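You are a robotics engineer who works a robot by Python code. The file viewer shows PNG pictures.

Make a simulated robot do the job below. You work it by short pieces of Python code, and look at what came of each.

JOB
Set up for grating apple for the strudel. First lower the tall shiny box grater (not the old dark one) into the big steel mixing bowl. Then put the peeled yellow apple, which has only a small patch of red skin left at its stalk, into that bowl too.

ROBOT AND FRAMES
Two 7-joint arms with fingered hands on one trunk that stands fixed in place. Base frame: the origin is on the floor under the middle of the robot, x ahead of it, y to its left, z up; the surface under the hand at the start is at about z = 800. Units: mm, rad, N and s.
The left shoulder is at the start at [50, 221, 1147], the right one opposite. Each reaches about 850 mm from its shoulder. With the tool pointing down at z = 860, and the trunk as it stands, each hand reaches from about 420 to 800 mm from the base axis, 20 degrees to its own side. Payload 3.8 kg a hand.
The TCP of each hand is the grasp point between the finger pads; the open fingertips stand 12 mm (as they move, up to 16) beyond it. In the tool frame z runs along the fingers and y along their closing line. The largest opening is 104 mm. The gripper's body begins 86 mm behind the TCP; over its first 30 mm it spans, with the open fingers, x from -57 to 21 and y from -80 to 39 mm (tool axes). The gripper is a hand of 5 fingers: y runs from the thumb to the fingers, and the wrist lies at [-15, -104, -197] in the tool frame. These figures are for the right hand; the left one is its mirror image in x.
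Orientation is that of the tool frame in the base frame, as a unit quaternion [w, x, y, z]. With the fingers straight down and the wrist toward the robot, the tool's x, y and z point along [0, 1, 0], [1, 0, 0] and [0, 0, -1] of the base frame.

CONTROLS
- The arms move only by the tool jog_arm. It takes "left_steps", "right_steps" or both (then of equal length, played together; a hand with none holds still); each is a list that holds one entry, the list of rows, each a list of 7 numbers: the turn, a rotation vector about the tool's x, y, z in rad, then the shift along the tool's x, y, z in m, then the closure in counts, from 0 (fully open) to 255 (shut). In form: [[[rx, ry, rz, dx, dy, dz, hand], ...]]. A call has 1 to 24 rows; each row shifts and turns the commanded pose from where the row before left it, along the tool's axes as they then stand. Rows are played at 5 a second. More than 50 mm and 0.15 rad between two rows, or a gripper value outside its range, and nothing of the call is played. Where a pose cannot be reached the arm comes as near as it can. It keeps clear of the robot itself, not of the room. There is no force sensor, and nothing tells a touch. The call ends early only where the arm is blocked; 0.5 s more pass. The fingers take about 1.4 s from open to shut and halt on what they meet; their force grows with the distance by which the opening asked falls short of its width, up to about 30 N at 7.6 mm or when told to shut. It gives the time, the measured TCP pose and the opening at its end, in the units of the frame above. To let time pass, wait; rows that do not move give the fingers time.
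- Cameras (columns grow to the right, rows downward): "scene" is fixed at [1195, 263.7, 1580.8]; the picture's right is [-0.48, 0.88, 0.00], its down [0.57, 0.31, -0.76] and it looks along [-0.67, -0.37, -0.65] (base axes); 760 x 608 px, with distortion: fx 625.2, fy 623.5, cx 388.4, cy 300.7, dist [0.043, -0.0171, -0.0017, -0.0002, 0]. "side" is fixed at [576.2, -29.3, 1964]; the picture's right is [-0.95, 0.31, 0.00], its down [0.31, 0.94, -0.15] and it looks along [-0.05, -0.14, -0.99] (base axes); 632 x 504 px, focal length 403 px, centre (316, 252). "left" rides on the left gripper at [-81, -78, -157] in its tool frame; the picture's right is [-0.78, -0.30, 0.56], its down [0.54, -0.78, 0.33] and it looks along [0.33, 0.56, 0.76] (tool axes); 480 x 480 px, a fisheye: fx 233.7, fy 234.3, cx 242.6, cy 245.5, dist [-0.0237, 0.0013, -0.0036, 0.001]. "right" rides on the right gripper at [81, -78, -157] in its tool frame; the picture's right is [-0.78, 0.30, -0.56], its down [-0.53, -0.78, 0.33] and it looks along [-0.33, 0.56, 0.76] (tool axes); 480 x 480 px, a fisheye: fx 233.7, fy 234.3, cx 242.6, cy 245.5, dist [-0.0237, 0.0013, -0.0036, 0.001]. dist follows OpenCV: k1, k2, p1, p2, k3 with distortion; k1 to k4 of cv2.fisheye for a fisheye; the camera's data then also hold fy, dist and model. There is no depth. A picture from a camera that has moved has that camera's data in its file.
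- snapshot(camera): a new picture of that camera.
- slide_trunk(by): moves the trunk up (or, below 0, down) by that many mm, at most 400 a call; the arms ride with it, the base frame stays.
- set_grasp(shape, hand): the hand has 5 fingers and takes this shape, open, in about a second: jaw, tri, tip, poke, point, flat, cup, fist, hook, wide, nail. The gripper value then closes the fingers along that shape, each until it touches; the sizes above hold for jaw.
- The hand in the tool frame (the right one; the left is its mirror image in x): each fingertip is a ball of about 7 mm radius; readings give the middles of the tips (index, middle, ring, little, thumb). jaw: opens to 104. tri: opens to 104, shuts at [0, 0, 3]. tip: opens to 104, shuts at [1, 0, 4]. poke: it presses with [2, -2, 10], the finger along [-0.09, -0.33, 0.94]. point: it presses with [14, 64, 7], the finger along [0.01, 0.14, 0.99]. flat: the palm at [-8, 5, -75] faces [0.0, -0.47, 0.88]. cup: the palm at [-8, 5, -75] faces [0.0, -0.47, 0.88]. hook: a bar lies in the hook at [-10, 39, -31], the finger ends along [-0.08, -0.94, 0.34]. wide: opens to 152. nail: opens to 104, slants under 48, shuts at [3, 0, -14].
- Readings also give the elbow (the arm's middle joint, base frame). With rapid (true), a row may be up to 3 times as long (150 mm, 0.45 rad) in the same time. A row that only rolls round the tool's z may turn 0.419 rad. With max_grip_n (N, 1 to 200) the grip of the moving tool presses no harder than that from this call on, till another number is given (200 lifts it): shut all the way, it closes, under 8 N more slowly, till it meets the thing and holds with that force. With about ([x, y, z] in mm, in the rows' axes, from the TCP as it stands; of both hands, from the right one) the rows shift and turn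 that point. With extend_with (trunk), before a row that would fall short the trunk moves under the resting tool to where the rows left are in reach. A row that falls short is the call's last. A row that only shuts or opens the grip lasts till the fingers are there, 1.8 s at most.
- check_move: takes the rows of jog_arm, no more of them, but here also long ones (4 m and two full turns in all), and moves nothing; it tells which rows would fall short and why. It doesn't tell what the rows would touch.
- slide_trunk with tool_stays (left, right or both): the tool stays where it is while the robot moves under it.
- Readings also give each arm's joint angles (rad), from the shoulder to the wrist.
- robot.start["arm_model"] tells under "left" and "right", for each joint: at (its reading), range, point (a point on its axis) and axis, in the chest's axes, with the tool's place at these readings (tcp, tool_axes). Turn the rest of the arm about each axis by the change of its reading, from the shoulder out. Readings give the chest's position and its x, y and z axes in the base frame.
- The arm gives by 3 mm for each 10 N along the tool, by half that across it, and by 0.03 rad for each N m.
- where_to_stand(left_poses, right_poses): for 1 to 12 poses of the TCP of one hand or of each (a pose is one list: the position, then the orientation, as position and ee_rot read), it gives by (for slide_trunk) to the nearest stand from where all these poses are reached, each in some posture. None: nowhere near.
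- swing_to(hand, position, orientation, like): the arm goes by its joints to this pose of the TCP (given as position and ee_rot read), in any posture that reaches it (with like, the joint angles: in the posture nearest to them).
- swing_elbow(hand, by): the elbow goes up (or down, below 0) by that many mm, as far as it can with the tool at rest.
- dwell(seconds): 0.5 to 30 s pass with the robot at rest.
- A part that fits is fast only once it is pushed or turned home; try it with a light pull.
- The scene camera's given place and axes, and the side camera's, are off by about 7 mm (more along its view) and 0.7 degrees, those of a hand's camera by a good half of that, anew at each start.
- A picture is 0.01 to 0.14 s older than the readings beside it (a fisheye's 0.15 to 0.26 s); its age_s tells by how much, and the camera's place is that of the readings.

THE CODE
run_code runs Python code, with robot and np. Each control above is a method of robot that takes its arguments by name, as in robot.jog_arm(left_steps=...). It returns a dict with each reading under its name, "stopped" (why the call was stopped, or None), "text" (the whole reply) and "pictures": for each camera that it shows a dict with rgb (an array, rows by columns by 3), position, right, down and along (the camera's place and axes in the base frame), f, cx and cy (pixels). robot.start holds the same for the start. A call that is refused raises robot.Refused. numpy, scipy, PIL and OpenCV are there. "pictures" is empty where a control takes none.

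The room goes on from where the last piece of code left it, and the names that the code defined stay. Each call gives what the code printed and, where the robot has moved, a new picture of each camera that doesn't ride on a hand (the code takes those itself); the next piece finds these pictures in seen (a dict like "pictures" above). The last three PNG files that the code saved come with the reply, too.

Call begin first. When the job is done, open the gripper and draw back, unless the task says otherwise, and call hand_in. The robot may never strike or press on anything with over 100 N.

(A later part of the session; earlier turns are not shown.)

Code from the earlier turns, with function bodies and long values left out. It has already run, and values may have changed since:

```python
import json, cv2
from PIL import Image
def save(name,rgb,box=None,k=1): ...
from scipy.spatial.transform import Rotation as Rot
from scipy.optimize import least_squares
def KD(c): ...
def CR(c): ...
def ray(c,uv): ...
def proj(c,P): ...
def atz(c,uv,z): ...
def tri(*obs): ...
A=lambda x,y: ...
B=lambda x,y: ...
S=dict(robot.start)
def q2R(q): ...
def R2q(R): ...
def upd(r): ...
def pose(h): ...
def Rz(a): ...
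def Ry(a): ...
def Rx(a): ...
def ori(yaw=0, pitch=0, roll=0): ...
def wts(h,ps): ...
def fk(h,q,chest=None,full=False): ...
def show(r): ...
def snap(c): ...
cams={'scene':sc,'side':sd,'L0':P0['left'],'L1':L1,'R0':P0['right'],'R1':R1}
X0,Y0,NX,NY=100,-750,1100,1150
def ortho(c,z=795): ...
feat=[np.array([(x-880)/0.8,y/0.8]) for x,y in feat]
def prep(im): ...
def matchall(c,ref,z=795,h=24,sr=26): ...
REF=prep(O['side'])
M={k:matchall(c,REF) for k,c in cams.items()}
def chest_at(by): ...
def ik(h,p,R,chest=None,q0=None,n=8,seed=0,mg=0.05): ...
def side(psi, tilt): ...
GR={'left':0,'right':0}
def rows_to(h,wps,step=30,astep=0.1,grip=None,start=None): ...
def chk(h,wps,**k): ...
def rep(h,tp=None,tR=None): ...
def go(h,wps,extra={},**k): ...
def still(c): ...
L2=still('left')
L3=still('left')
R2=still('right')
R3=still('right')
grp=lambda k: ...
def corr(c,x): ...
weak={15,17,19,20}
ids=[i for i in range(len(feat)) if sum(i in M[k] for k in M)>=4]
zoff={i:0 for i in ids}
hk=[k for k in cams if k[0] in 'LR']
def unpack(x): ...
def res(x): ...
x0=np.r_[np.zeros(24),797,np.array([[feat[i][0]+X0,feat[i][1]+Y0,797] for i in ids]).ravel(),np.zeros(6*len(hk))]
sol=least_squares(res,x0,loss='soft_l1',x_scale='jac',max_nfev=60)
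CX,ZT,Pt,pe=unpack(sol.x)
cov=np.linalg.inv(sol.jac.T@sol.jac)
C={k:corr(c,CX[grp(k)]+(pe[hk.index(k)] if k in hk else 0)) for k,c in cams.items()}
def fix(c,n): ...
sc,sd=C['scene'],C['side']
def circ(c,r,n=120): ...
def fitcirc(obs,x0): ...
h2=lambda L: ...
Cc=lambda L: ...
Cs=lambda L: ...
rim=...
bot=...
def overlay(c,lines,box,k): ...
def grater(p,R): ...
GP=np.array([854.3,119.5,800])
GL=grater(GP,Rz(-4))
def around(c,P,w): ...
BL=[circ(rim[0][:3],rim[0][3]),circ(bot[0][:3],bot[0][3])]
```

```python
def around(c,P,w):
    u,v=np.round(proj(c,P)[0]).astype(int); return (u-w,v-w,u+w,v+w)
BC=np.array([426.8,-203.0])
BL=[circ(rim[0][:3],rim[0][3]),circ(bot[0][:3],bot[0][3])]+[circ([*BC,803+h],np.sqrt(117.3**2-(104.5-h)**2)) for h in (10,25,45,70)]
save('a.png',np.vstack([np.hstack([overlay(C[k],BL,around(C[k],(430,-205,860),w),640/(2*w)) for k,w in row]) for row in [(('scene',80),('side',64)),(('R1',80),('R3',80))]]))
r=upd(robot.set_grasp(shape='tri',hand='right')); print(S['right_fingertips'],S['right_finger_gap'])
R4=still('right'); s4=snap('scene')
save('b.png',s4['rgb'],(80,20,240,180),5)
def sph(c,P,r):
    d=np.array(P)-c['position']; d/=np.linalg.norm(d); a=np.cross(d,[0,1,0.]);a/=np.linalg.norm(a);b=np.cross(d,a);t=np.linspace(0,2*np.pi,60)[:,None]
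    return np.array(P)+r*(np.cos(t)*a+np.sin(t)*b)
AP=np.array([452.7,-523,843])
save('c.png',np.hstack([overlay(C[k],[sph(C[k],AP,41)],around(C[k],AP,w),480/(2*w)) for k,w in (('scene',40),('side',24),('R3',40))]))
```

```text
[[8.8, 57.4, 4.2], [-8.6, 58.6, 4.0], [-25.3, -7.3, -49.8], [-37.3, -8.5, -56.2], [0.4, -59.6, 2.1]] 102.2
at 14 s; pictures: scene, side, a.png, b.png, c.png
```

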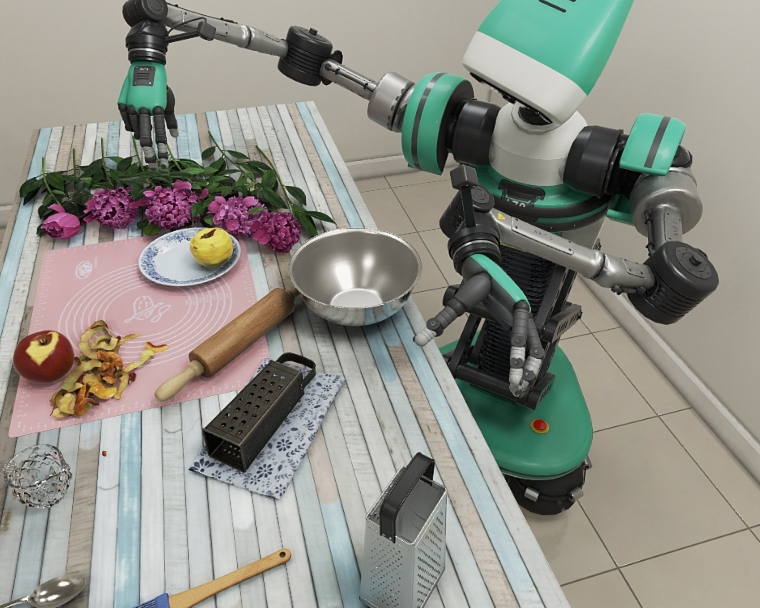

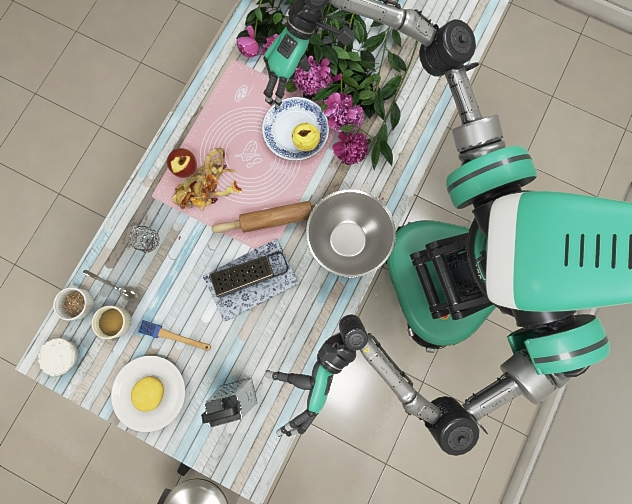

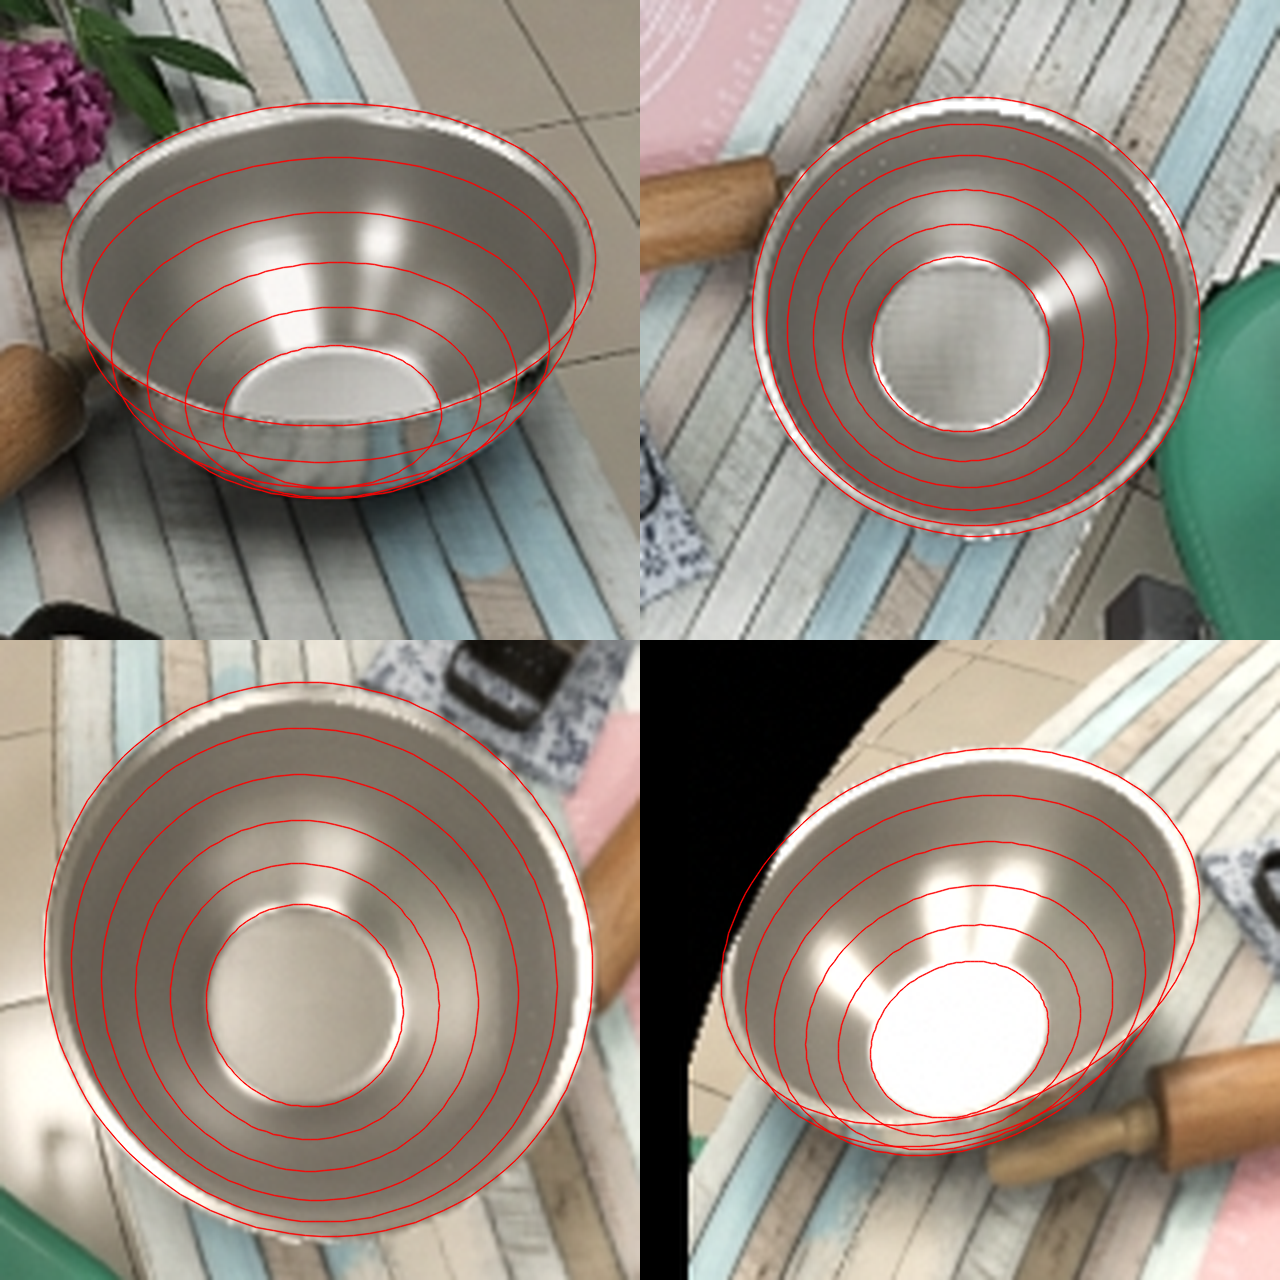

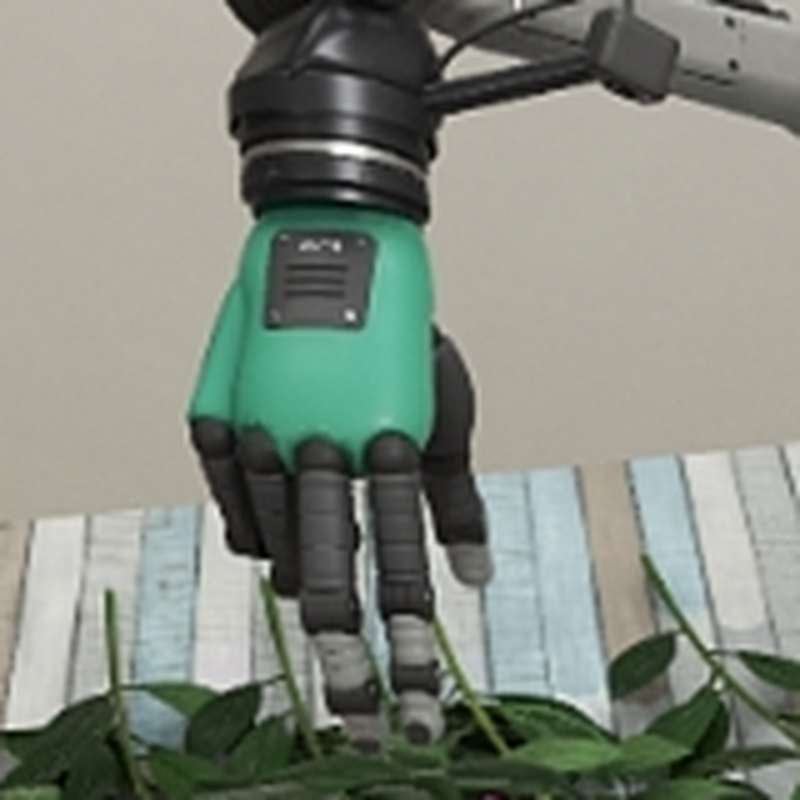

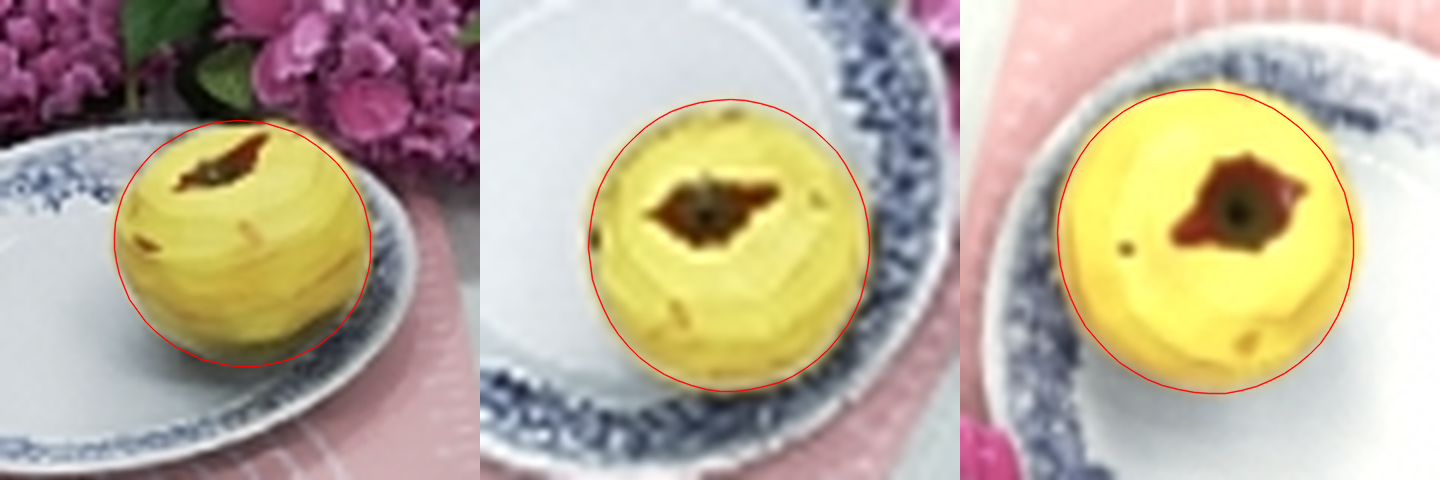

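```python
RG=side(-4,20); GT=np.array([854.3,119.5,955]); fw=Rz(-4)@[1,0,0]
go('left',[(GT-100*fw+[0,0,25],RG)])
L5=fix(still('left'),'left')
save('a.png',overlay(L5,GL,(120,120,420,420),3))
chk('left',[(GT,RG),(GT+[0,0,40],RG),(GT+[-50,0,150],RG)])
```

```text
left [753.8 127.  979.8] gap 103.4 q [1.592, 0.36, -1.22, 1.466, -0.024, -1.693, 2.737] elbow [366.1, 298.3, 968.7] chest [50.9, -1.2, 1043.3] t 15.0 stopped None err [-0.7  0.5 -0.2] rot err [-0.3 -0.3  0. ]
11 every row is in reach
left fingertips at the last pose, as now bent (base frame): [[815.0, 175.0, 1110.0], [810.0, 176.0, 1094.0], [800.0, 178.0, 1079.0], [777.0, 177.0, 1072.0], [804.0, 58.0, 1104.0]]
at 16 s; pictures: scene, side, a.png
```

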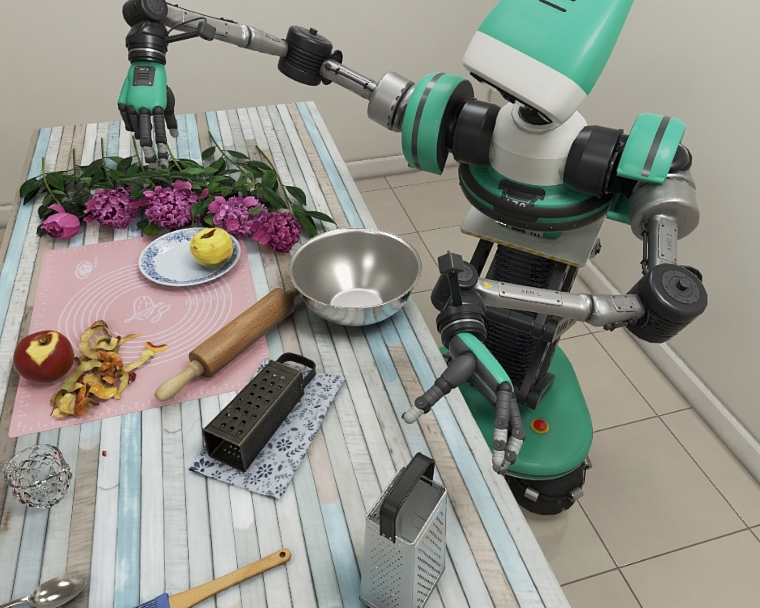

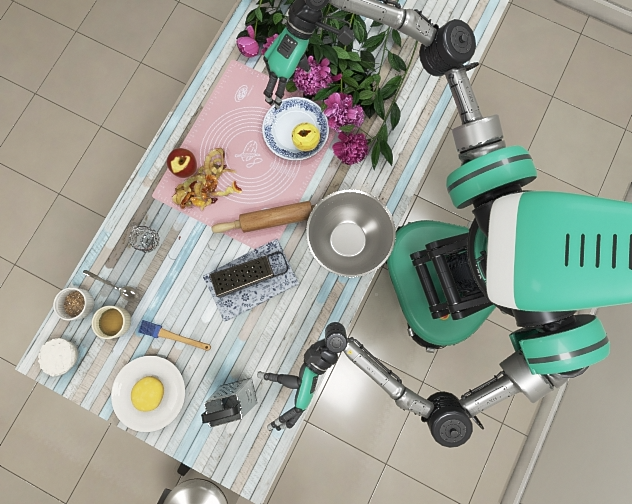

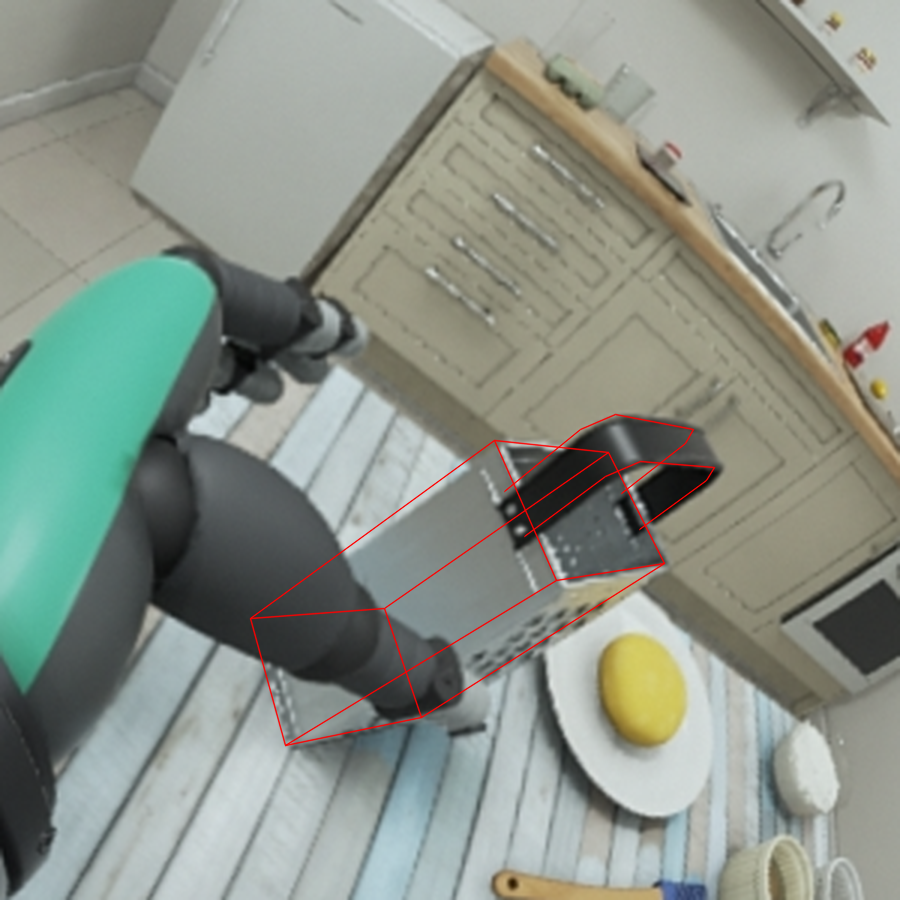

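```python
GT=np.array([854.3,118.7,955])
go('left',[(GT-55*fw+[0,0,5],RG),(GT,RG)],step=12)
L6=fix(still('left'),'left')
save('a.png',overlay(L6,GL,(120,100,420,400),3))
s=snap('scene');save('b.png',s['rgb'],(320,400,520,608),4)
s=snap('side');save('c.png',s['rgb'],(180,340,310,450),7)
```

```text
left [854.5 115.6 954.8] gap 103.4 q [1.677, 0.031, -1.227, 0.733, -0.059, -1.299, 2.751] elbow [381.3, 202.4, 990.3] chest [51.4, -1.4, 1043.0] t 17.9 stopped None err [ 0.2 -3.1 -0.2] rot err [0.4 0.  0.1]
at 18 s; pictures: scene, side, a.png, b.png, c.png
```

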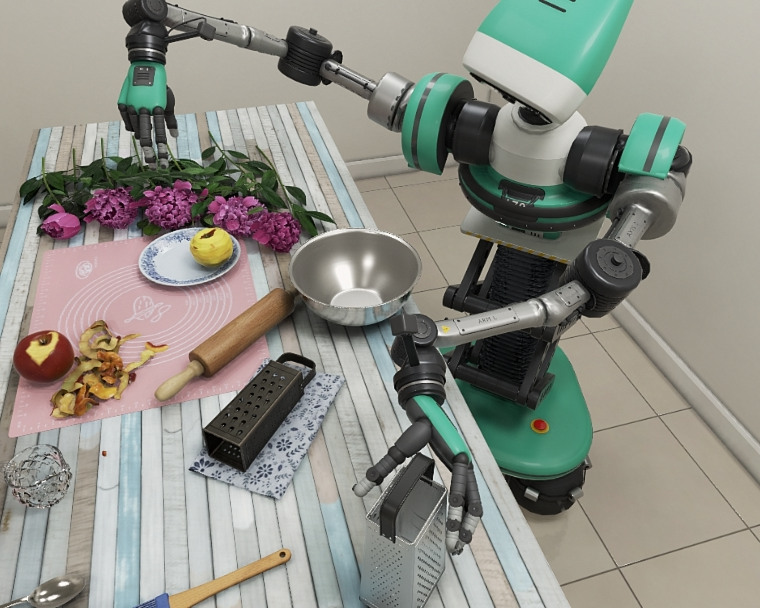

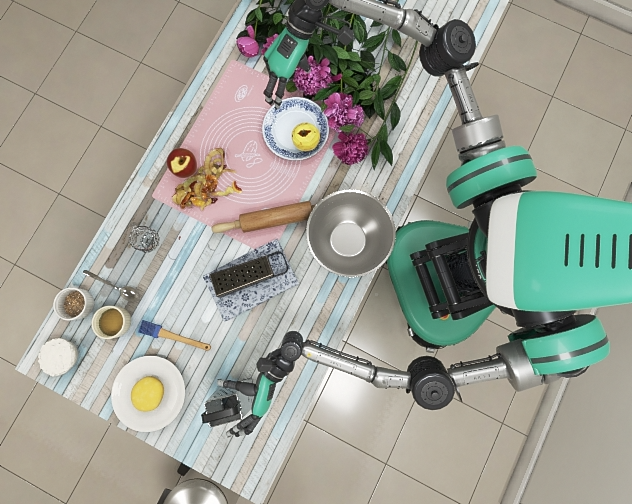

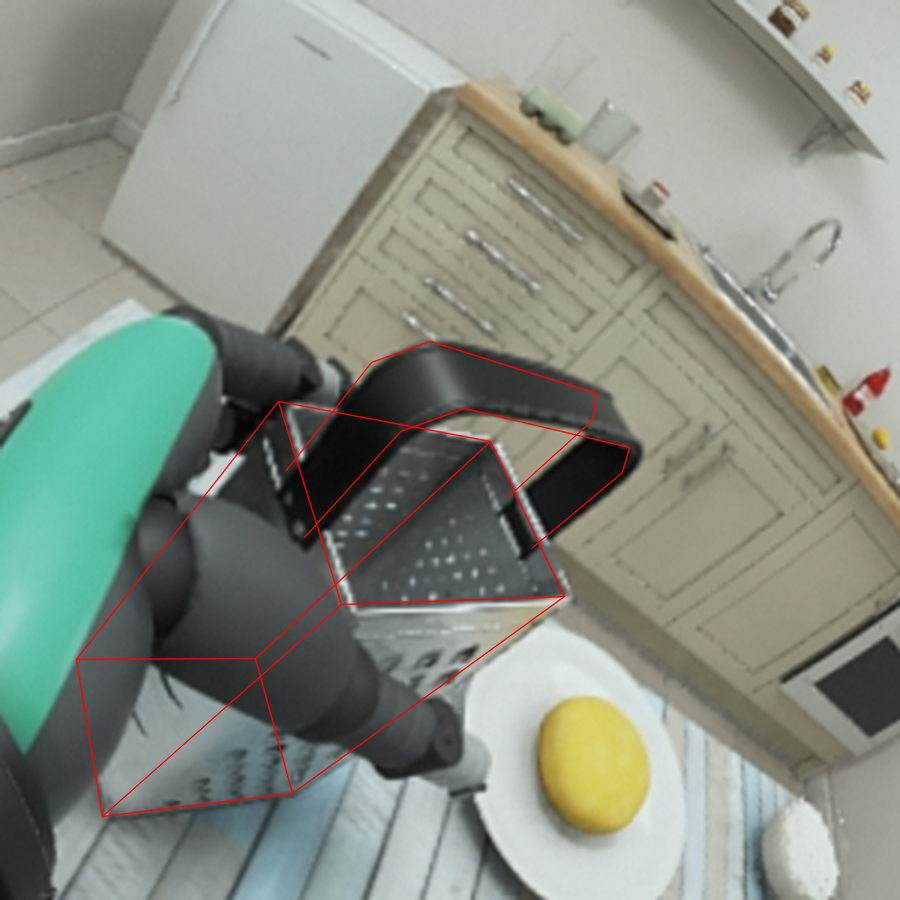

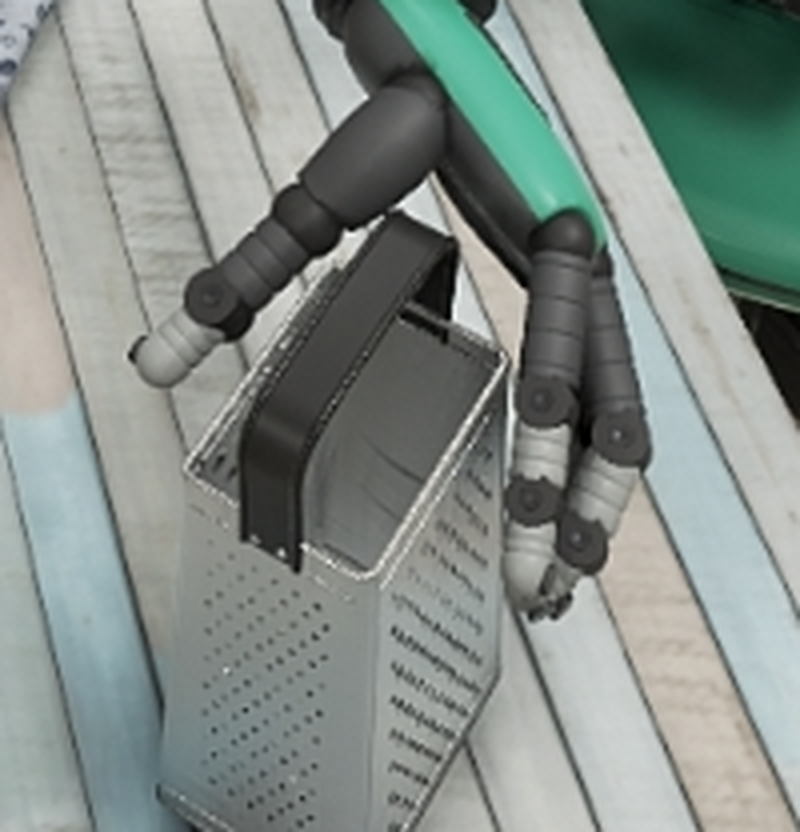

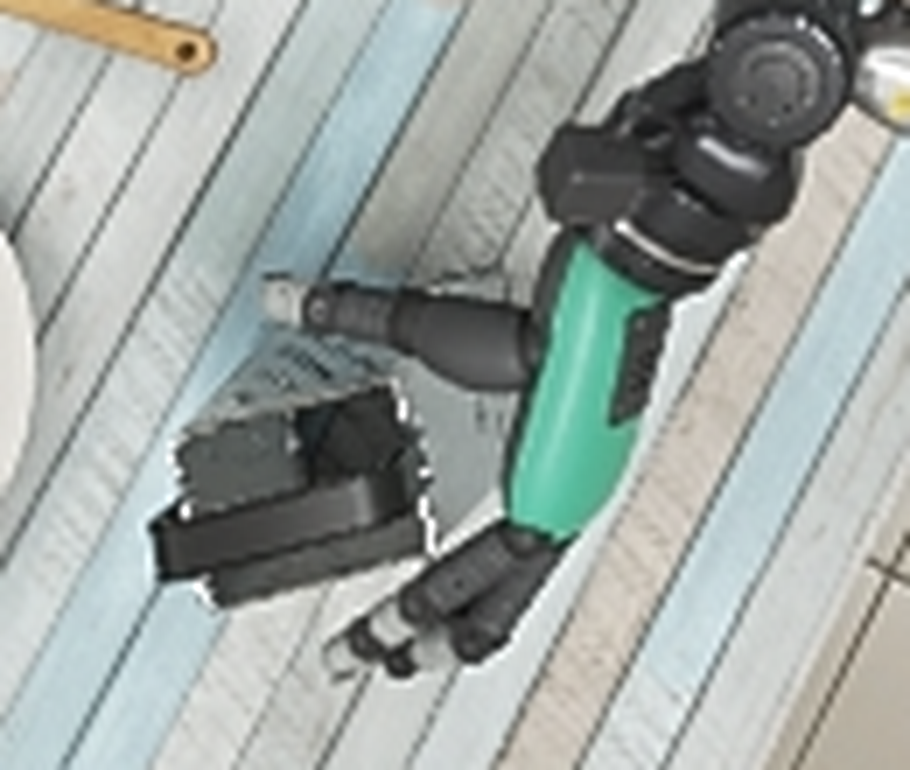

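```python
def grip(h,g,n=1,**k):
    g0=GR[h]; rows=[[0,0,0,0,0,0,float(g0+(g-g0)*(i+1)/n)] for i in range(n)]; GR[h]=g
    r=upd(robot.jog_arm(**{h+'_steps':[rows]},**k)); rep(h); print(S[h+'_fingertips']); return r
go('left',[(GT+[-3,0,0],RG)])
grip('left',80,3)
L6=fix(still('left'),'left')
save('a.png',overlay(L6,GL,(120,100,420,400),3))
s=snap('scene');save('b.png',s['rgb'],(320,400,520,608),4)
s=snap('side');save('c.png',s['rgb'],(180,340,310,450),7)
```

```text
left [852.4 119.1 956. ] gap 103.4 q [1.67, 0.058, -1.223, 0.778, -0.059, -1.314, 2.752] elbow [377.2, 212.5, 989.1] chest [51.3, -1.0, 1043.0] t 19.1 stopped None err [1.1 0.4 1. ] rot err [-0.1 -0.2 -0. ]
left [852.5 118.8 956. ] gap 69.4 q [1.67, 0.058, -1.223, 0.778, -0.059, -1.314, 2.752] elbow [377.2, 212.5, 989.1] chest [51.3, -1.2, 1043.0] t 21.0 stopped None
[[-6.1, 43.6, 3.7], [11.2, 42.0, 4.1], [27.2, 43.8, 0.0], [41.0, 42.2, -11.8], [-0.7, -41.9, 2.8]]
at 21 s; pictures: scene, side, a.png, b.png, c.png
```

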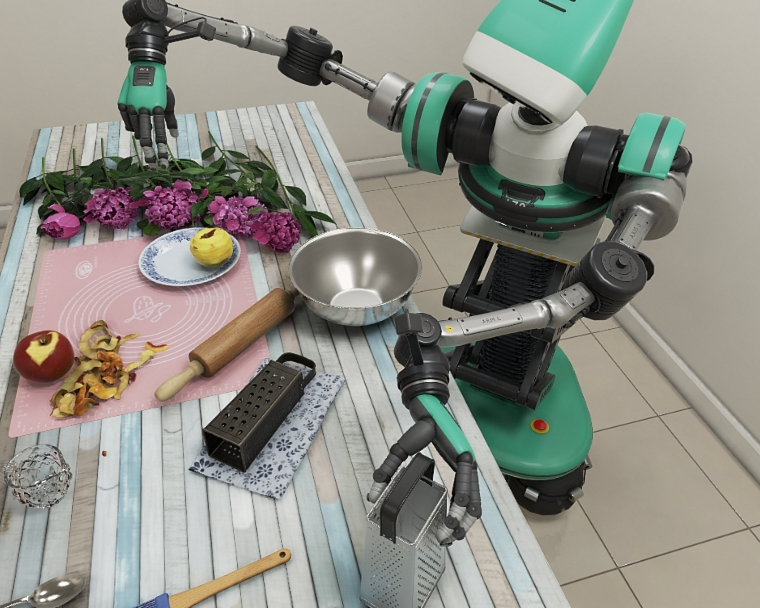

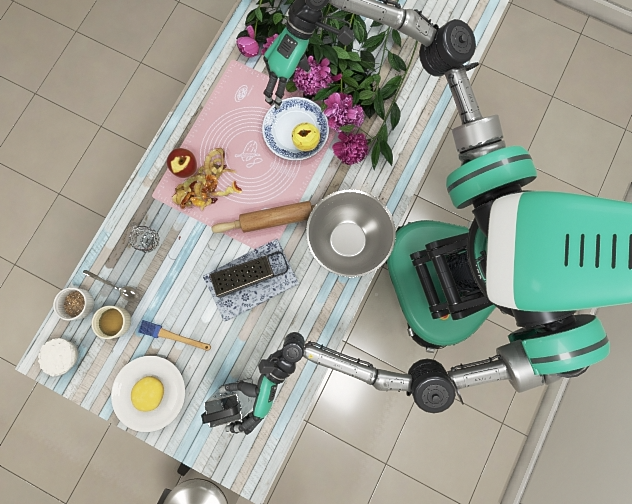

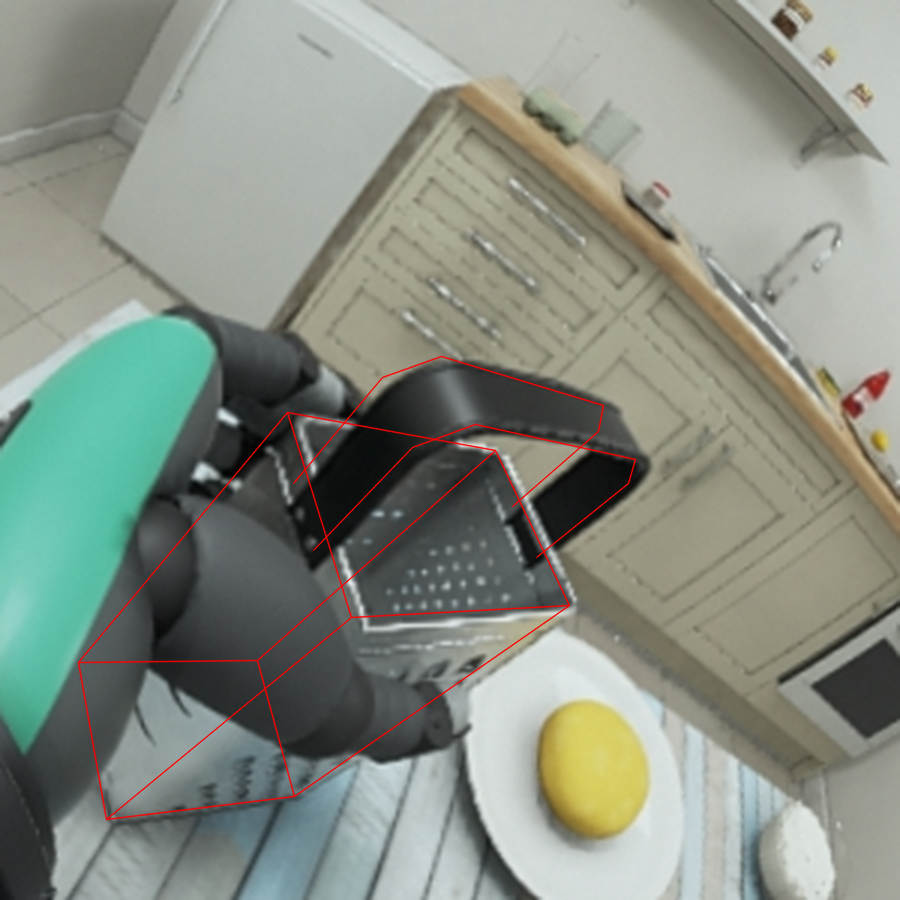

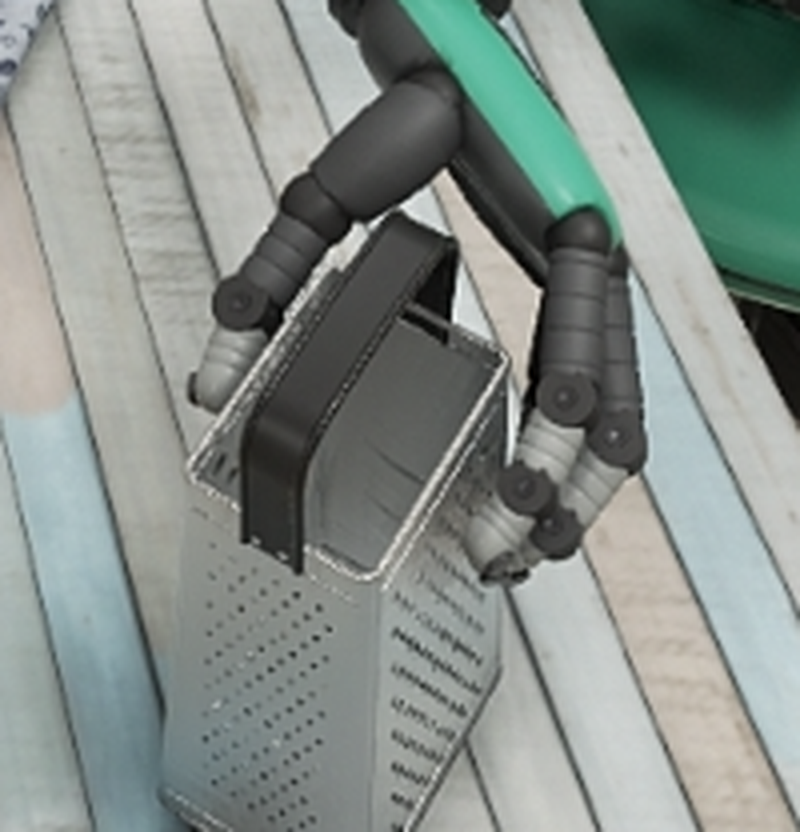

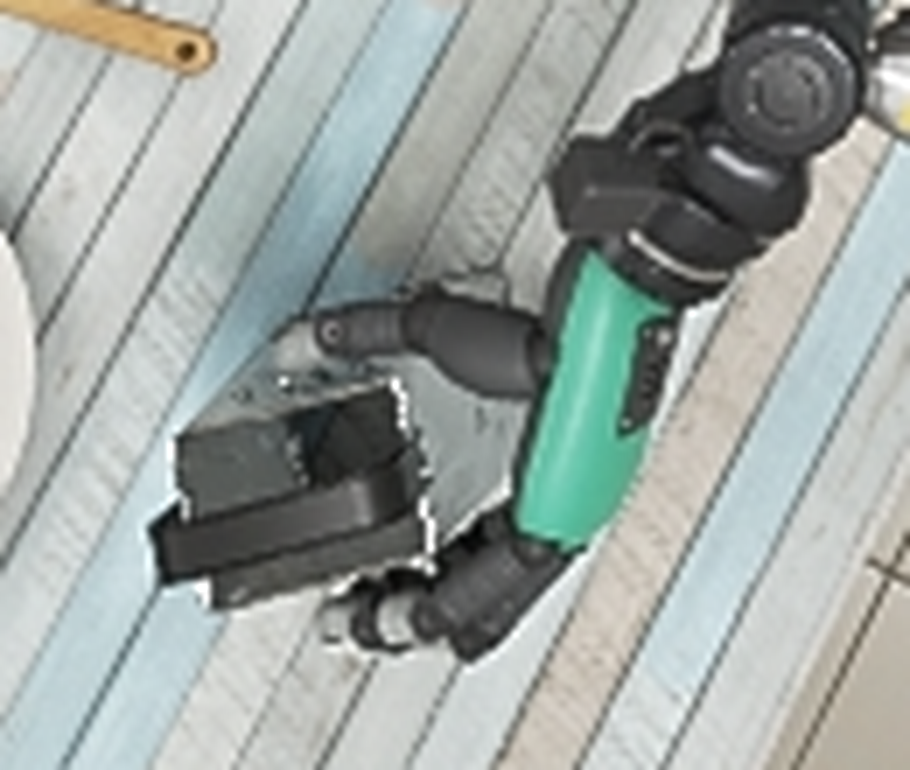

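```python
grip('left',125,5,max_grip_n=20)
grip('left',255,1,max_grip_n=20)
L7=fix(still('left'),'left')
save('a.png',overlay(L7,GL,(120,100,420,400),3))
s=fix(snap('scene'),'scene');save('b.png',overlay(s,GL,(320,400,520,608),4))
```

```text
left [852.5 119.1 956. ] gap 55.8 q [1.67, 0.058, -1.223, 0.778, -0.059, -1.314, 2.751] elbow [377.2, 212.5, 989.1] chest [51.3, -1.2, 1043.0] t 23.4 stopped None
[[-6.7, 36.2, 4.2], [11.6, 36.5, 4.7], [27.6, 36.4, 0.2], [41.4, 37.2, -12.0], [-0.5, -34.6, 3.0]]
left [852.6 118.9 956. ] gap 54.0 q [1.67, 0.058, -1.223, 0.778, -0.061, -1.314, 2.751] elbow [377.2, 212.5, 989.1] chest [51.3, -1.2, 1043.0] t 24.1 stopped None
[[-6.4, 34.9, 4.0], [11.8, 35.8, 4.9], [26.9, 37.0, -0.4], [43.6, 35.3, -11.5], [-0.2, -34.9, 3.1]]
at 25 s; pictures: scene, side, a.png, b.png
```

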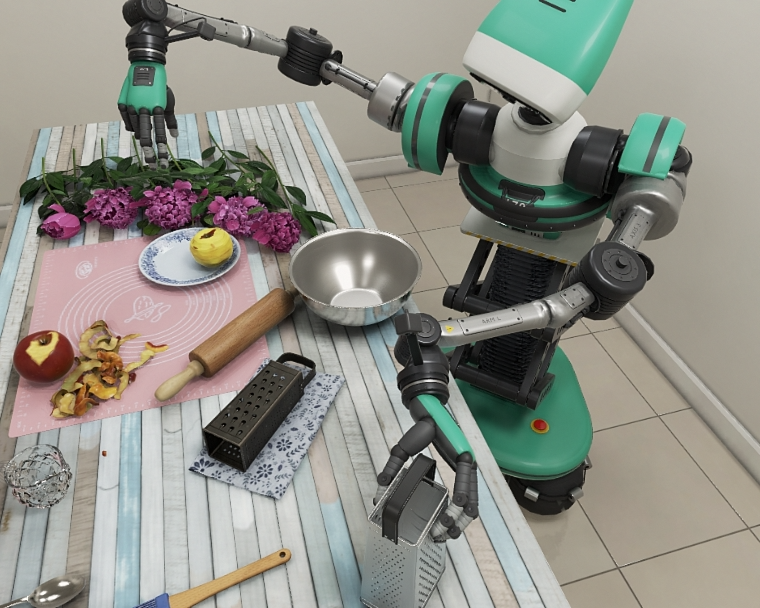

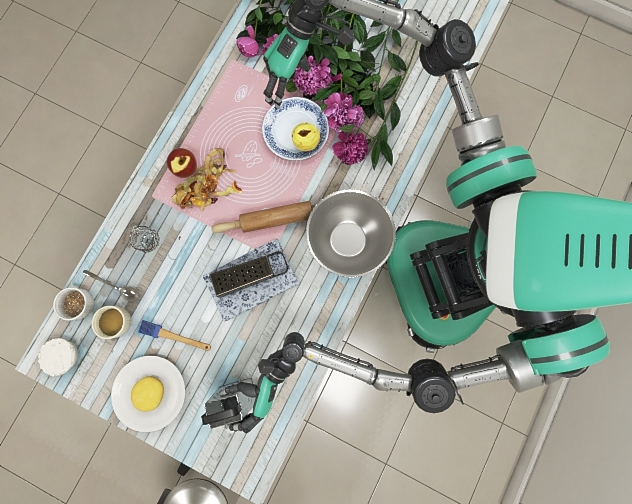

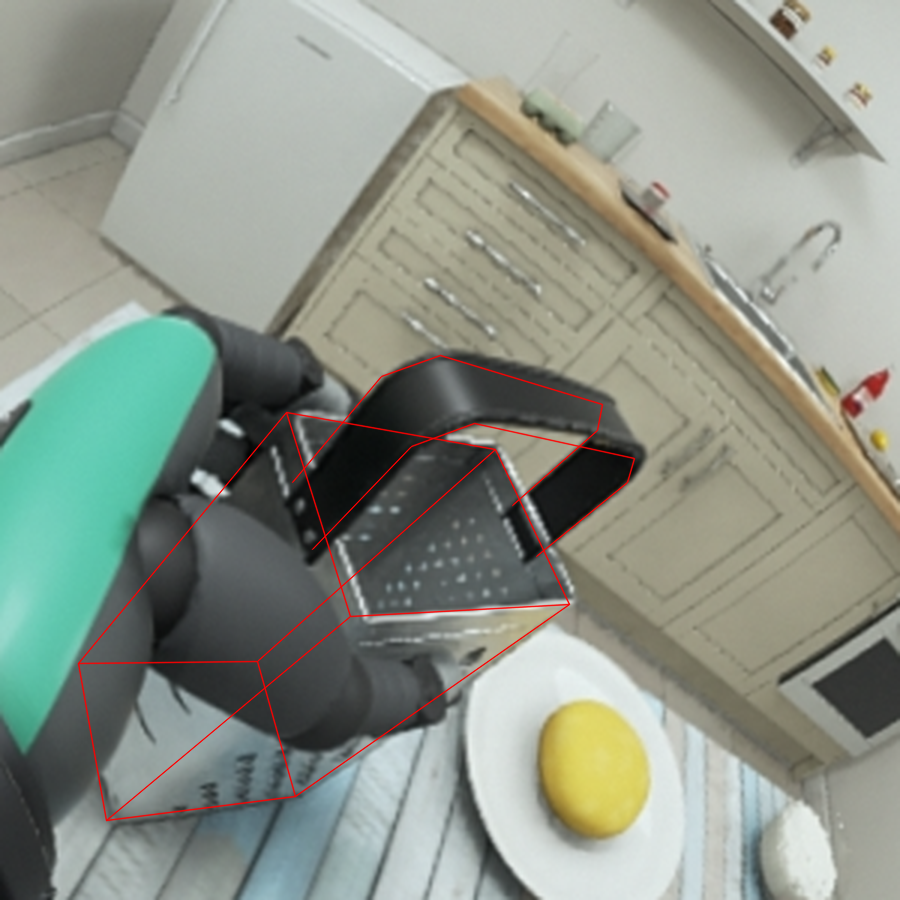

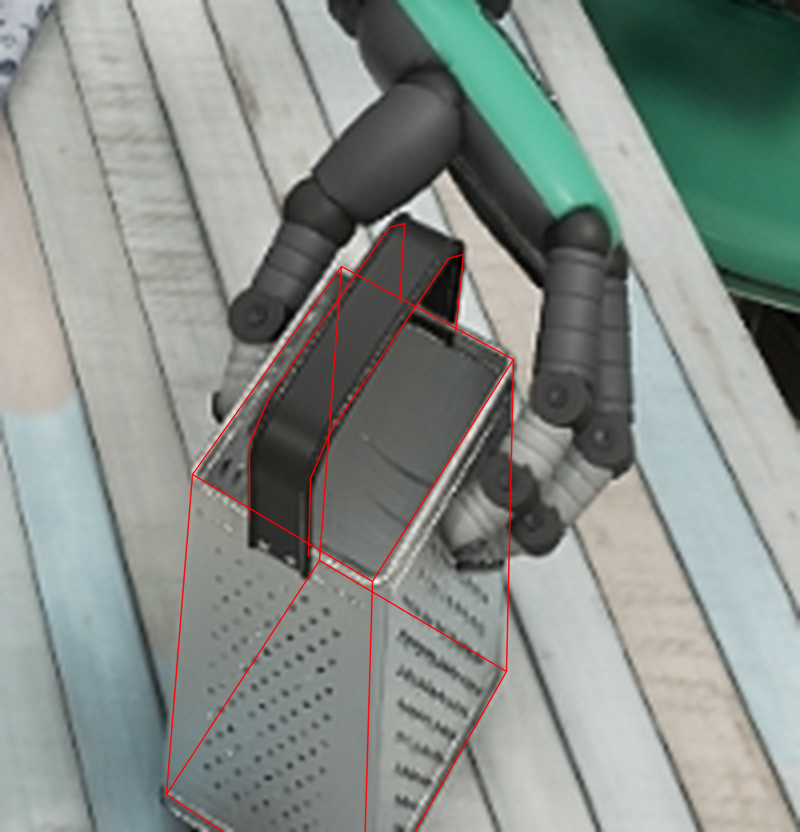

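```python
p,R=pose('left'); g_p=R.T@(GP-p); g_R=R.T@Rz(-4)
def gpose():
    p,R=pose('left'); return p+R@g_p,R@g_R
go('left',[(p+[-3,0,30],RG)],step=8)
L8=fix(still('left'),'left'); GLn=grater(*gpose()); print(S['left_fingertips'])
save('a.png',overlay(L8,GLn,(120,100,420,400),3))
s=fix(snap('scene'),'scene');save('b.png',overlay(s,GLn,(320,400,520,608),4))
s=fix(snap('right'),'right');save('c.png',overlay(s,GLn,around(s,gpose()[0]+[0,0,110],50),8))
```

```text
left [849.7 119.5 985.7] gap 52.4 q [1.723, 0.07, -1.225, 0.801, -0.003, -1.344, 2.705] elbow [379.2, 212.9, 1004.2] chest [51.6, -1.1, 1043.1] t 26.5 stopped None err [ 0.1  0.6 -0.2] rot err [-0.2  0.3 -0.1]
[[-6.0, 36.2, 3.9], [11.8, 35.8, 4.9], [26.9, 37.0, -0.4], [41.5, 36.5, -11.7], [-0.2, -34.9, 3.1]]
at 27 s; pictures: scene, side, a.png, b.png, c.png
```

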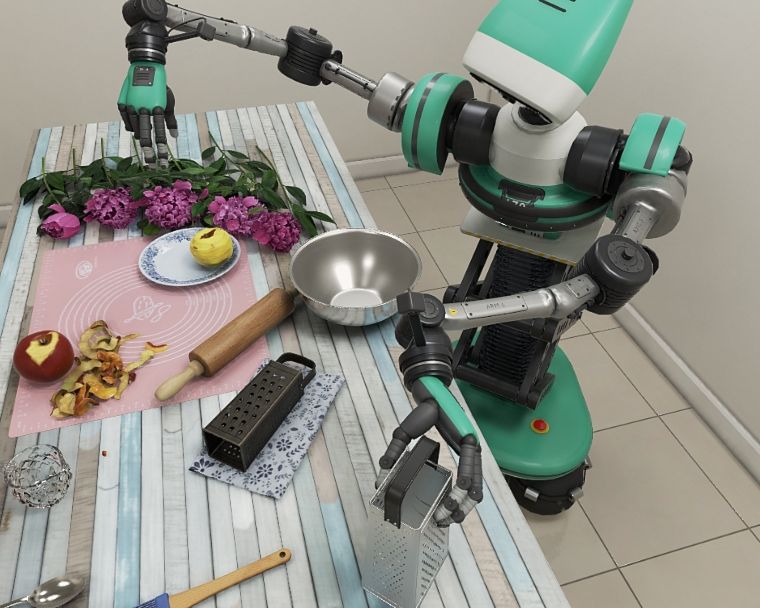

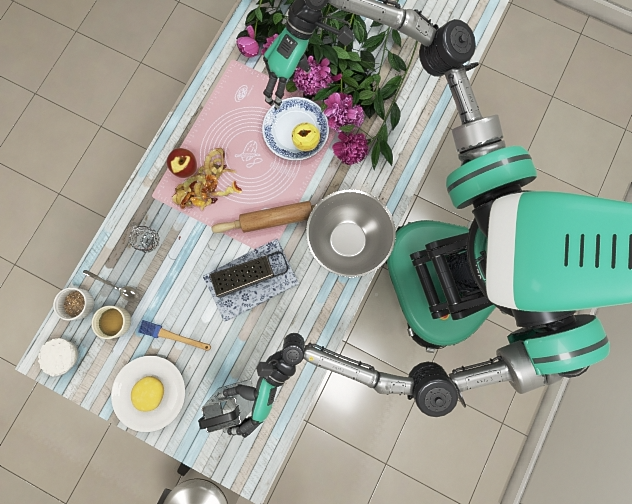

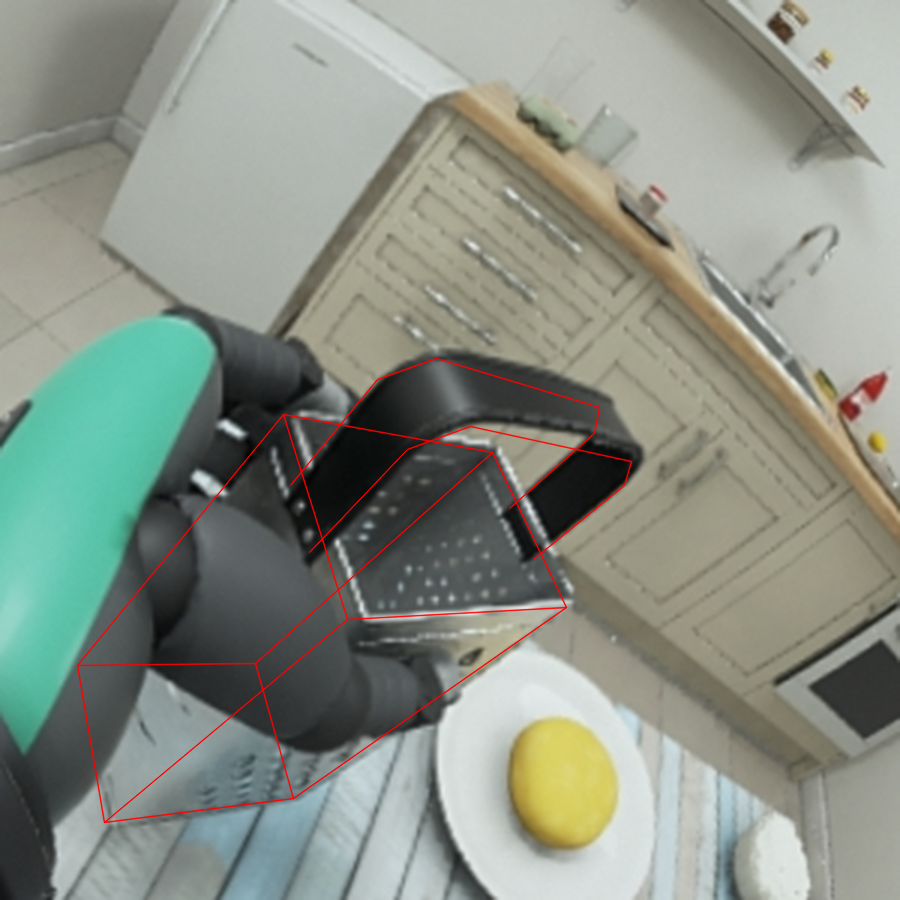

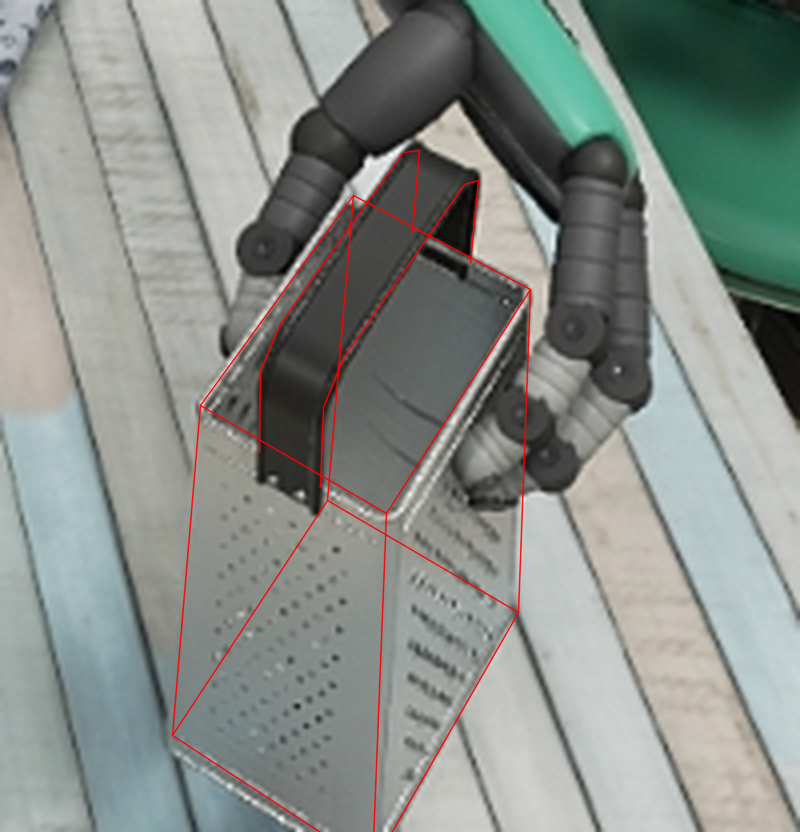

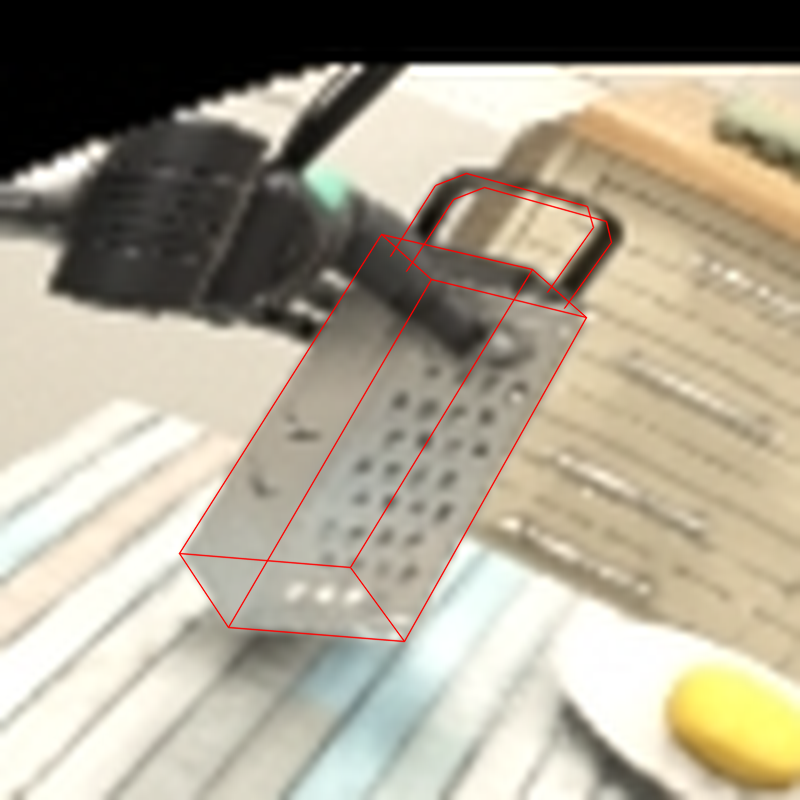

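```python
PSI=-140
W=[((800,115,1110),side(-10,20)),((690,10,1110),side(-60,20)),((560,-110,1110),side(-105,20)),((432,-203,1110),side(PSI,20))]
r=chk('left',W,step=45,astep=0.14)
if 'every row is in reach' in r['text']:
    go('left',W[:2],step=20,astep=0.08)
    L9=fix(still('left'),'left'); GLn=grater(*gpose())
    save('a.png',overlay(L9,GLn,(120,100,420,400),3))
```

```text
21 every row is in reach
left fingertips at the last pose, as now bent (base frame): [[451.0, -235.0, 1112.0], [456.0, -231.0, 1096.0], [463.0, -226.0, 1082.0], [475.0, -214.0, 1073.0], [408.0, -179.0, 1107.0]]
left [ 691.1    9.2 1107.9] gap 0.0 q [1.674, 0.581, -0.967, 1.747, 0.665, -1.065, 2.08] elbow [345.9, 361.7, 1000.9] chest [52.0, -0.2, 1042.8] t 31.7 stopped None err [ 1.1 -0.8 -2.1] rot err [ 0.2 -0.   0.4]
at 32 s; pictures: scene, side, a.png
```

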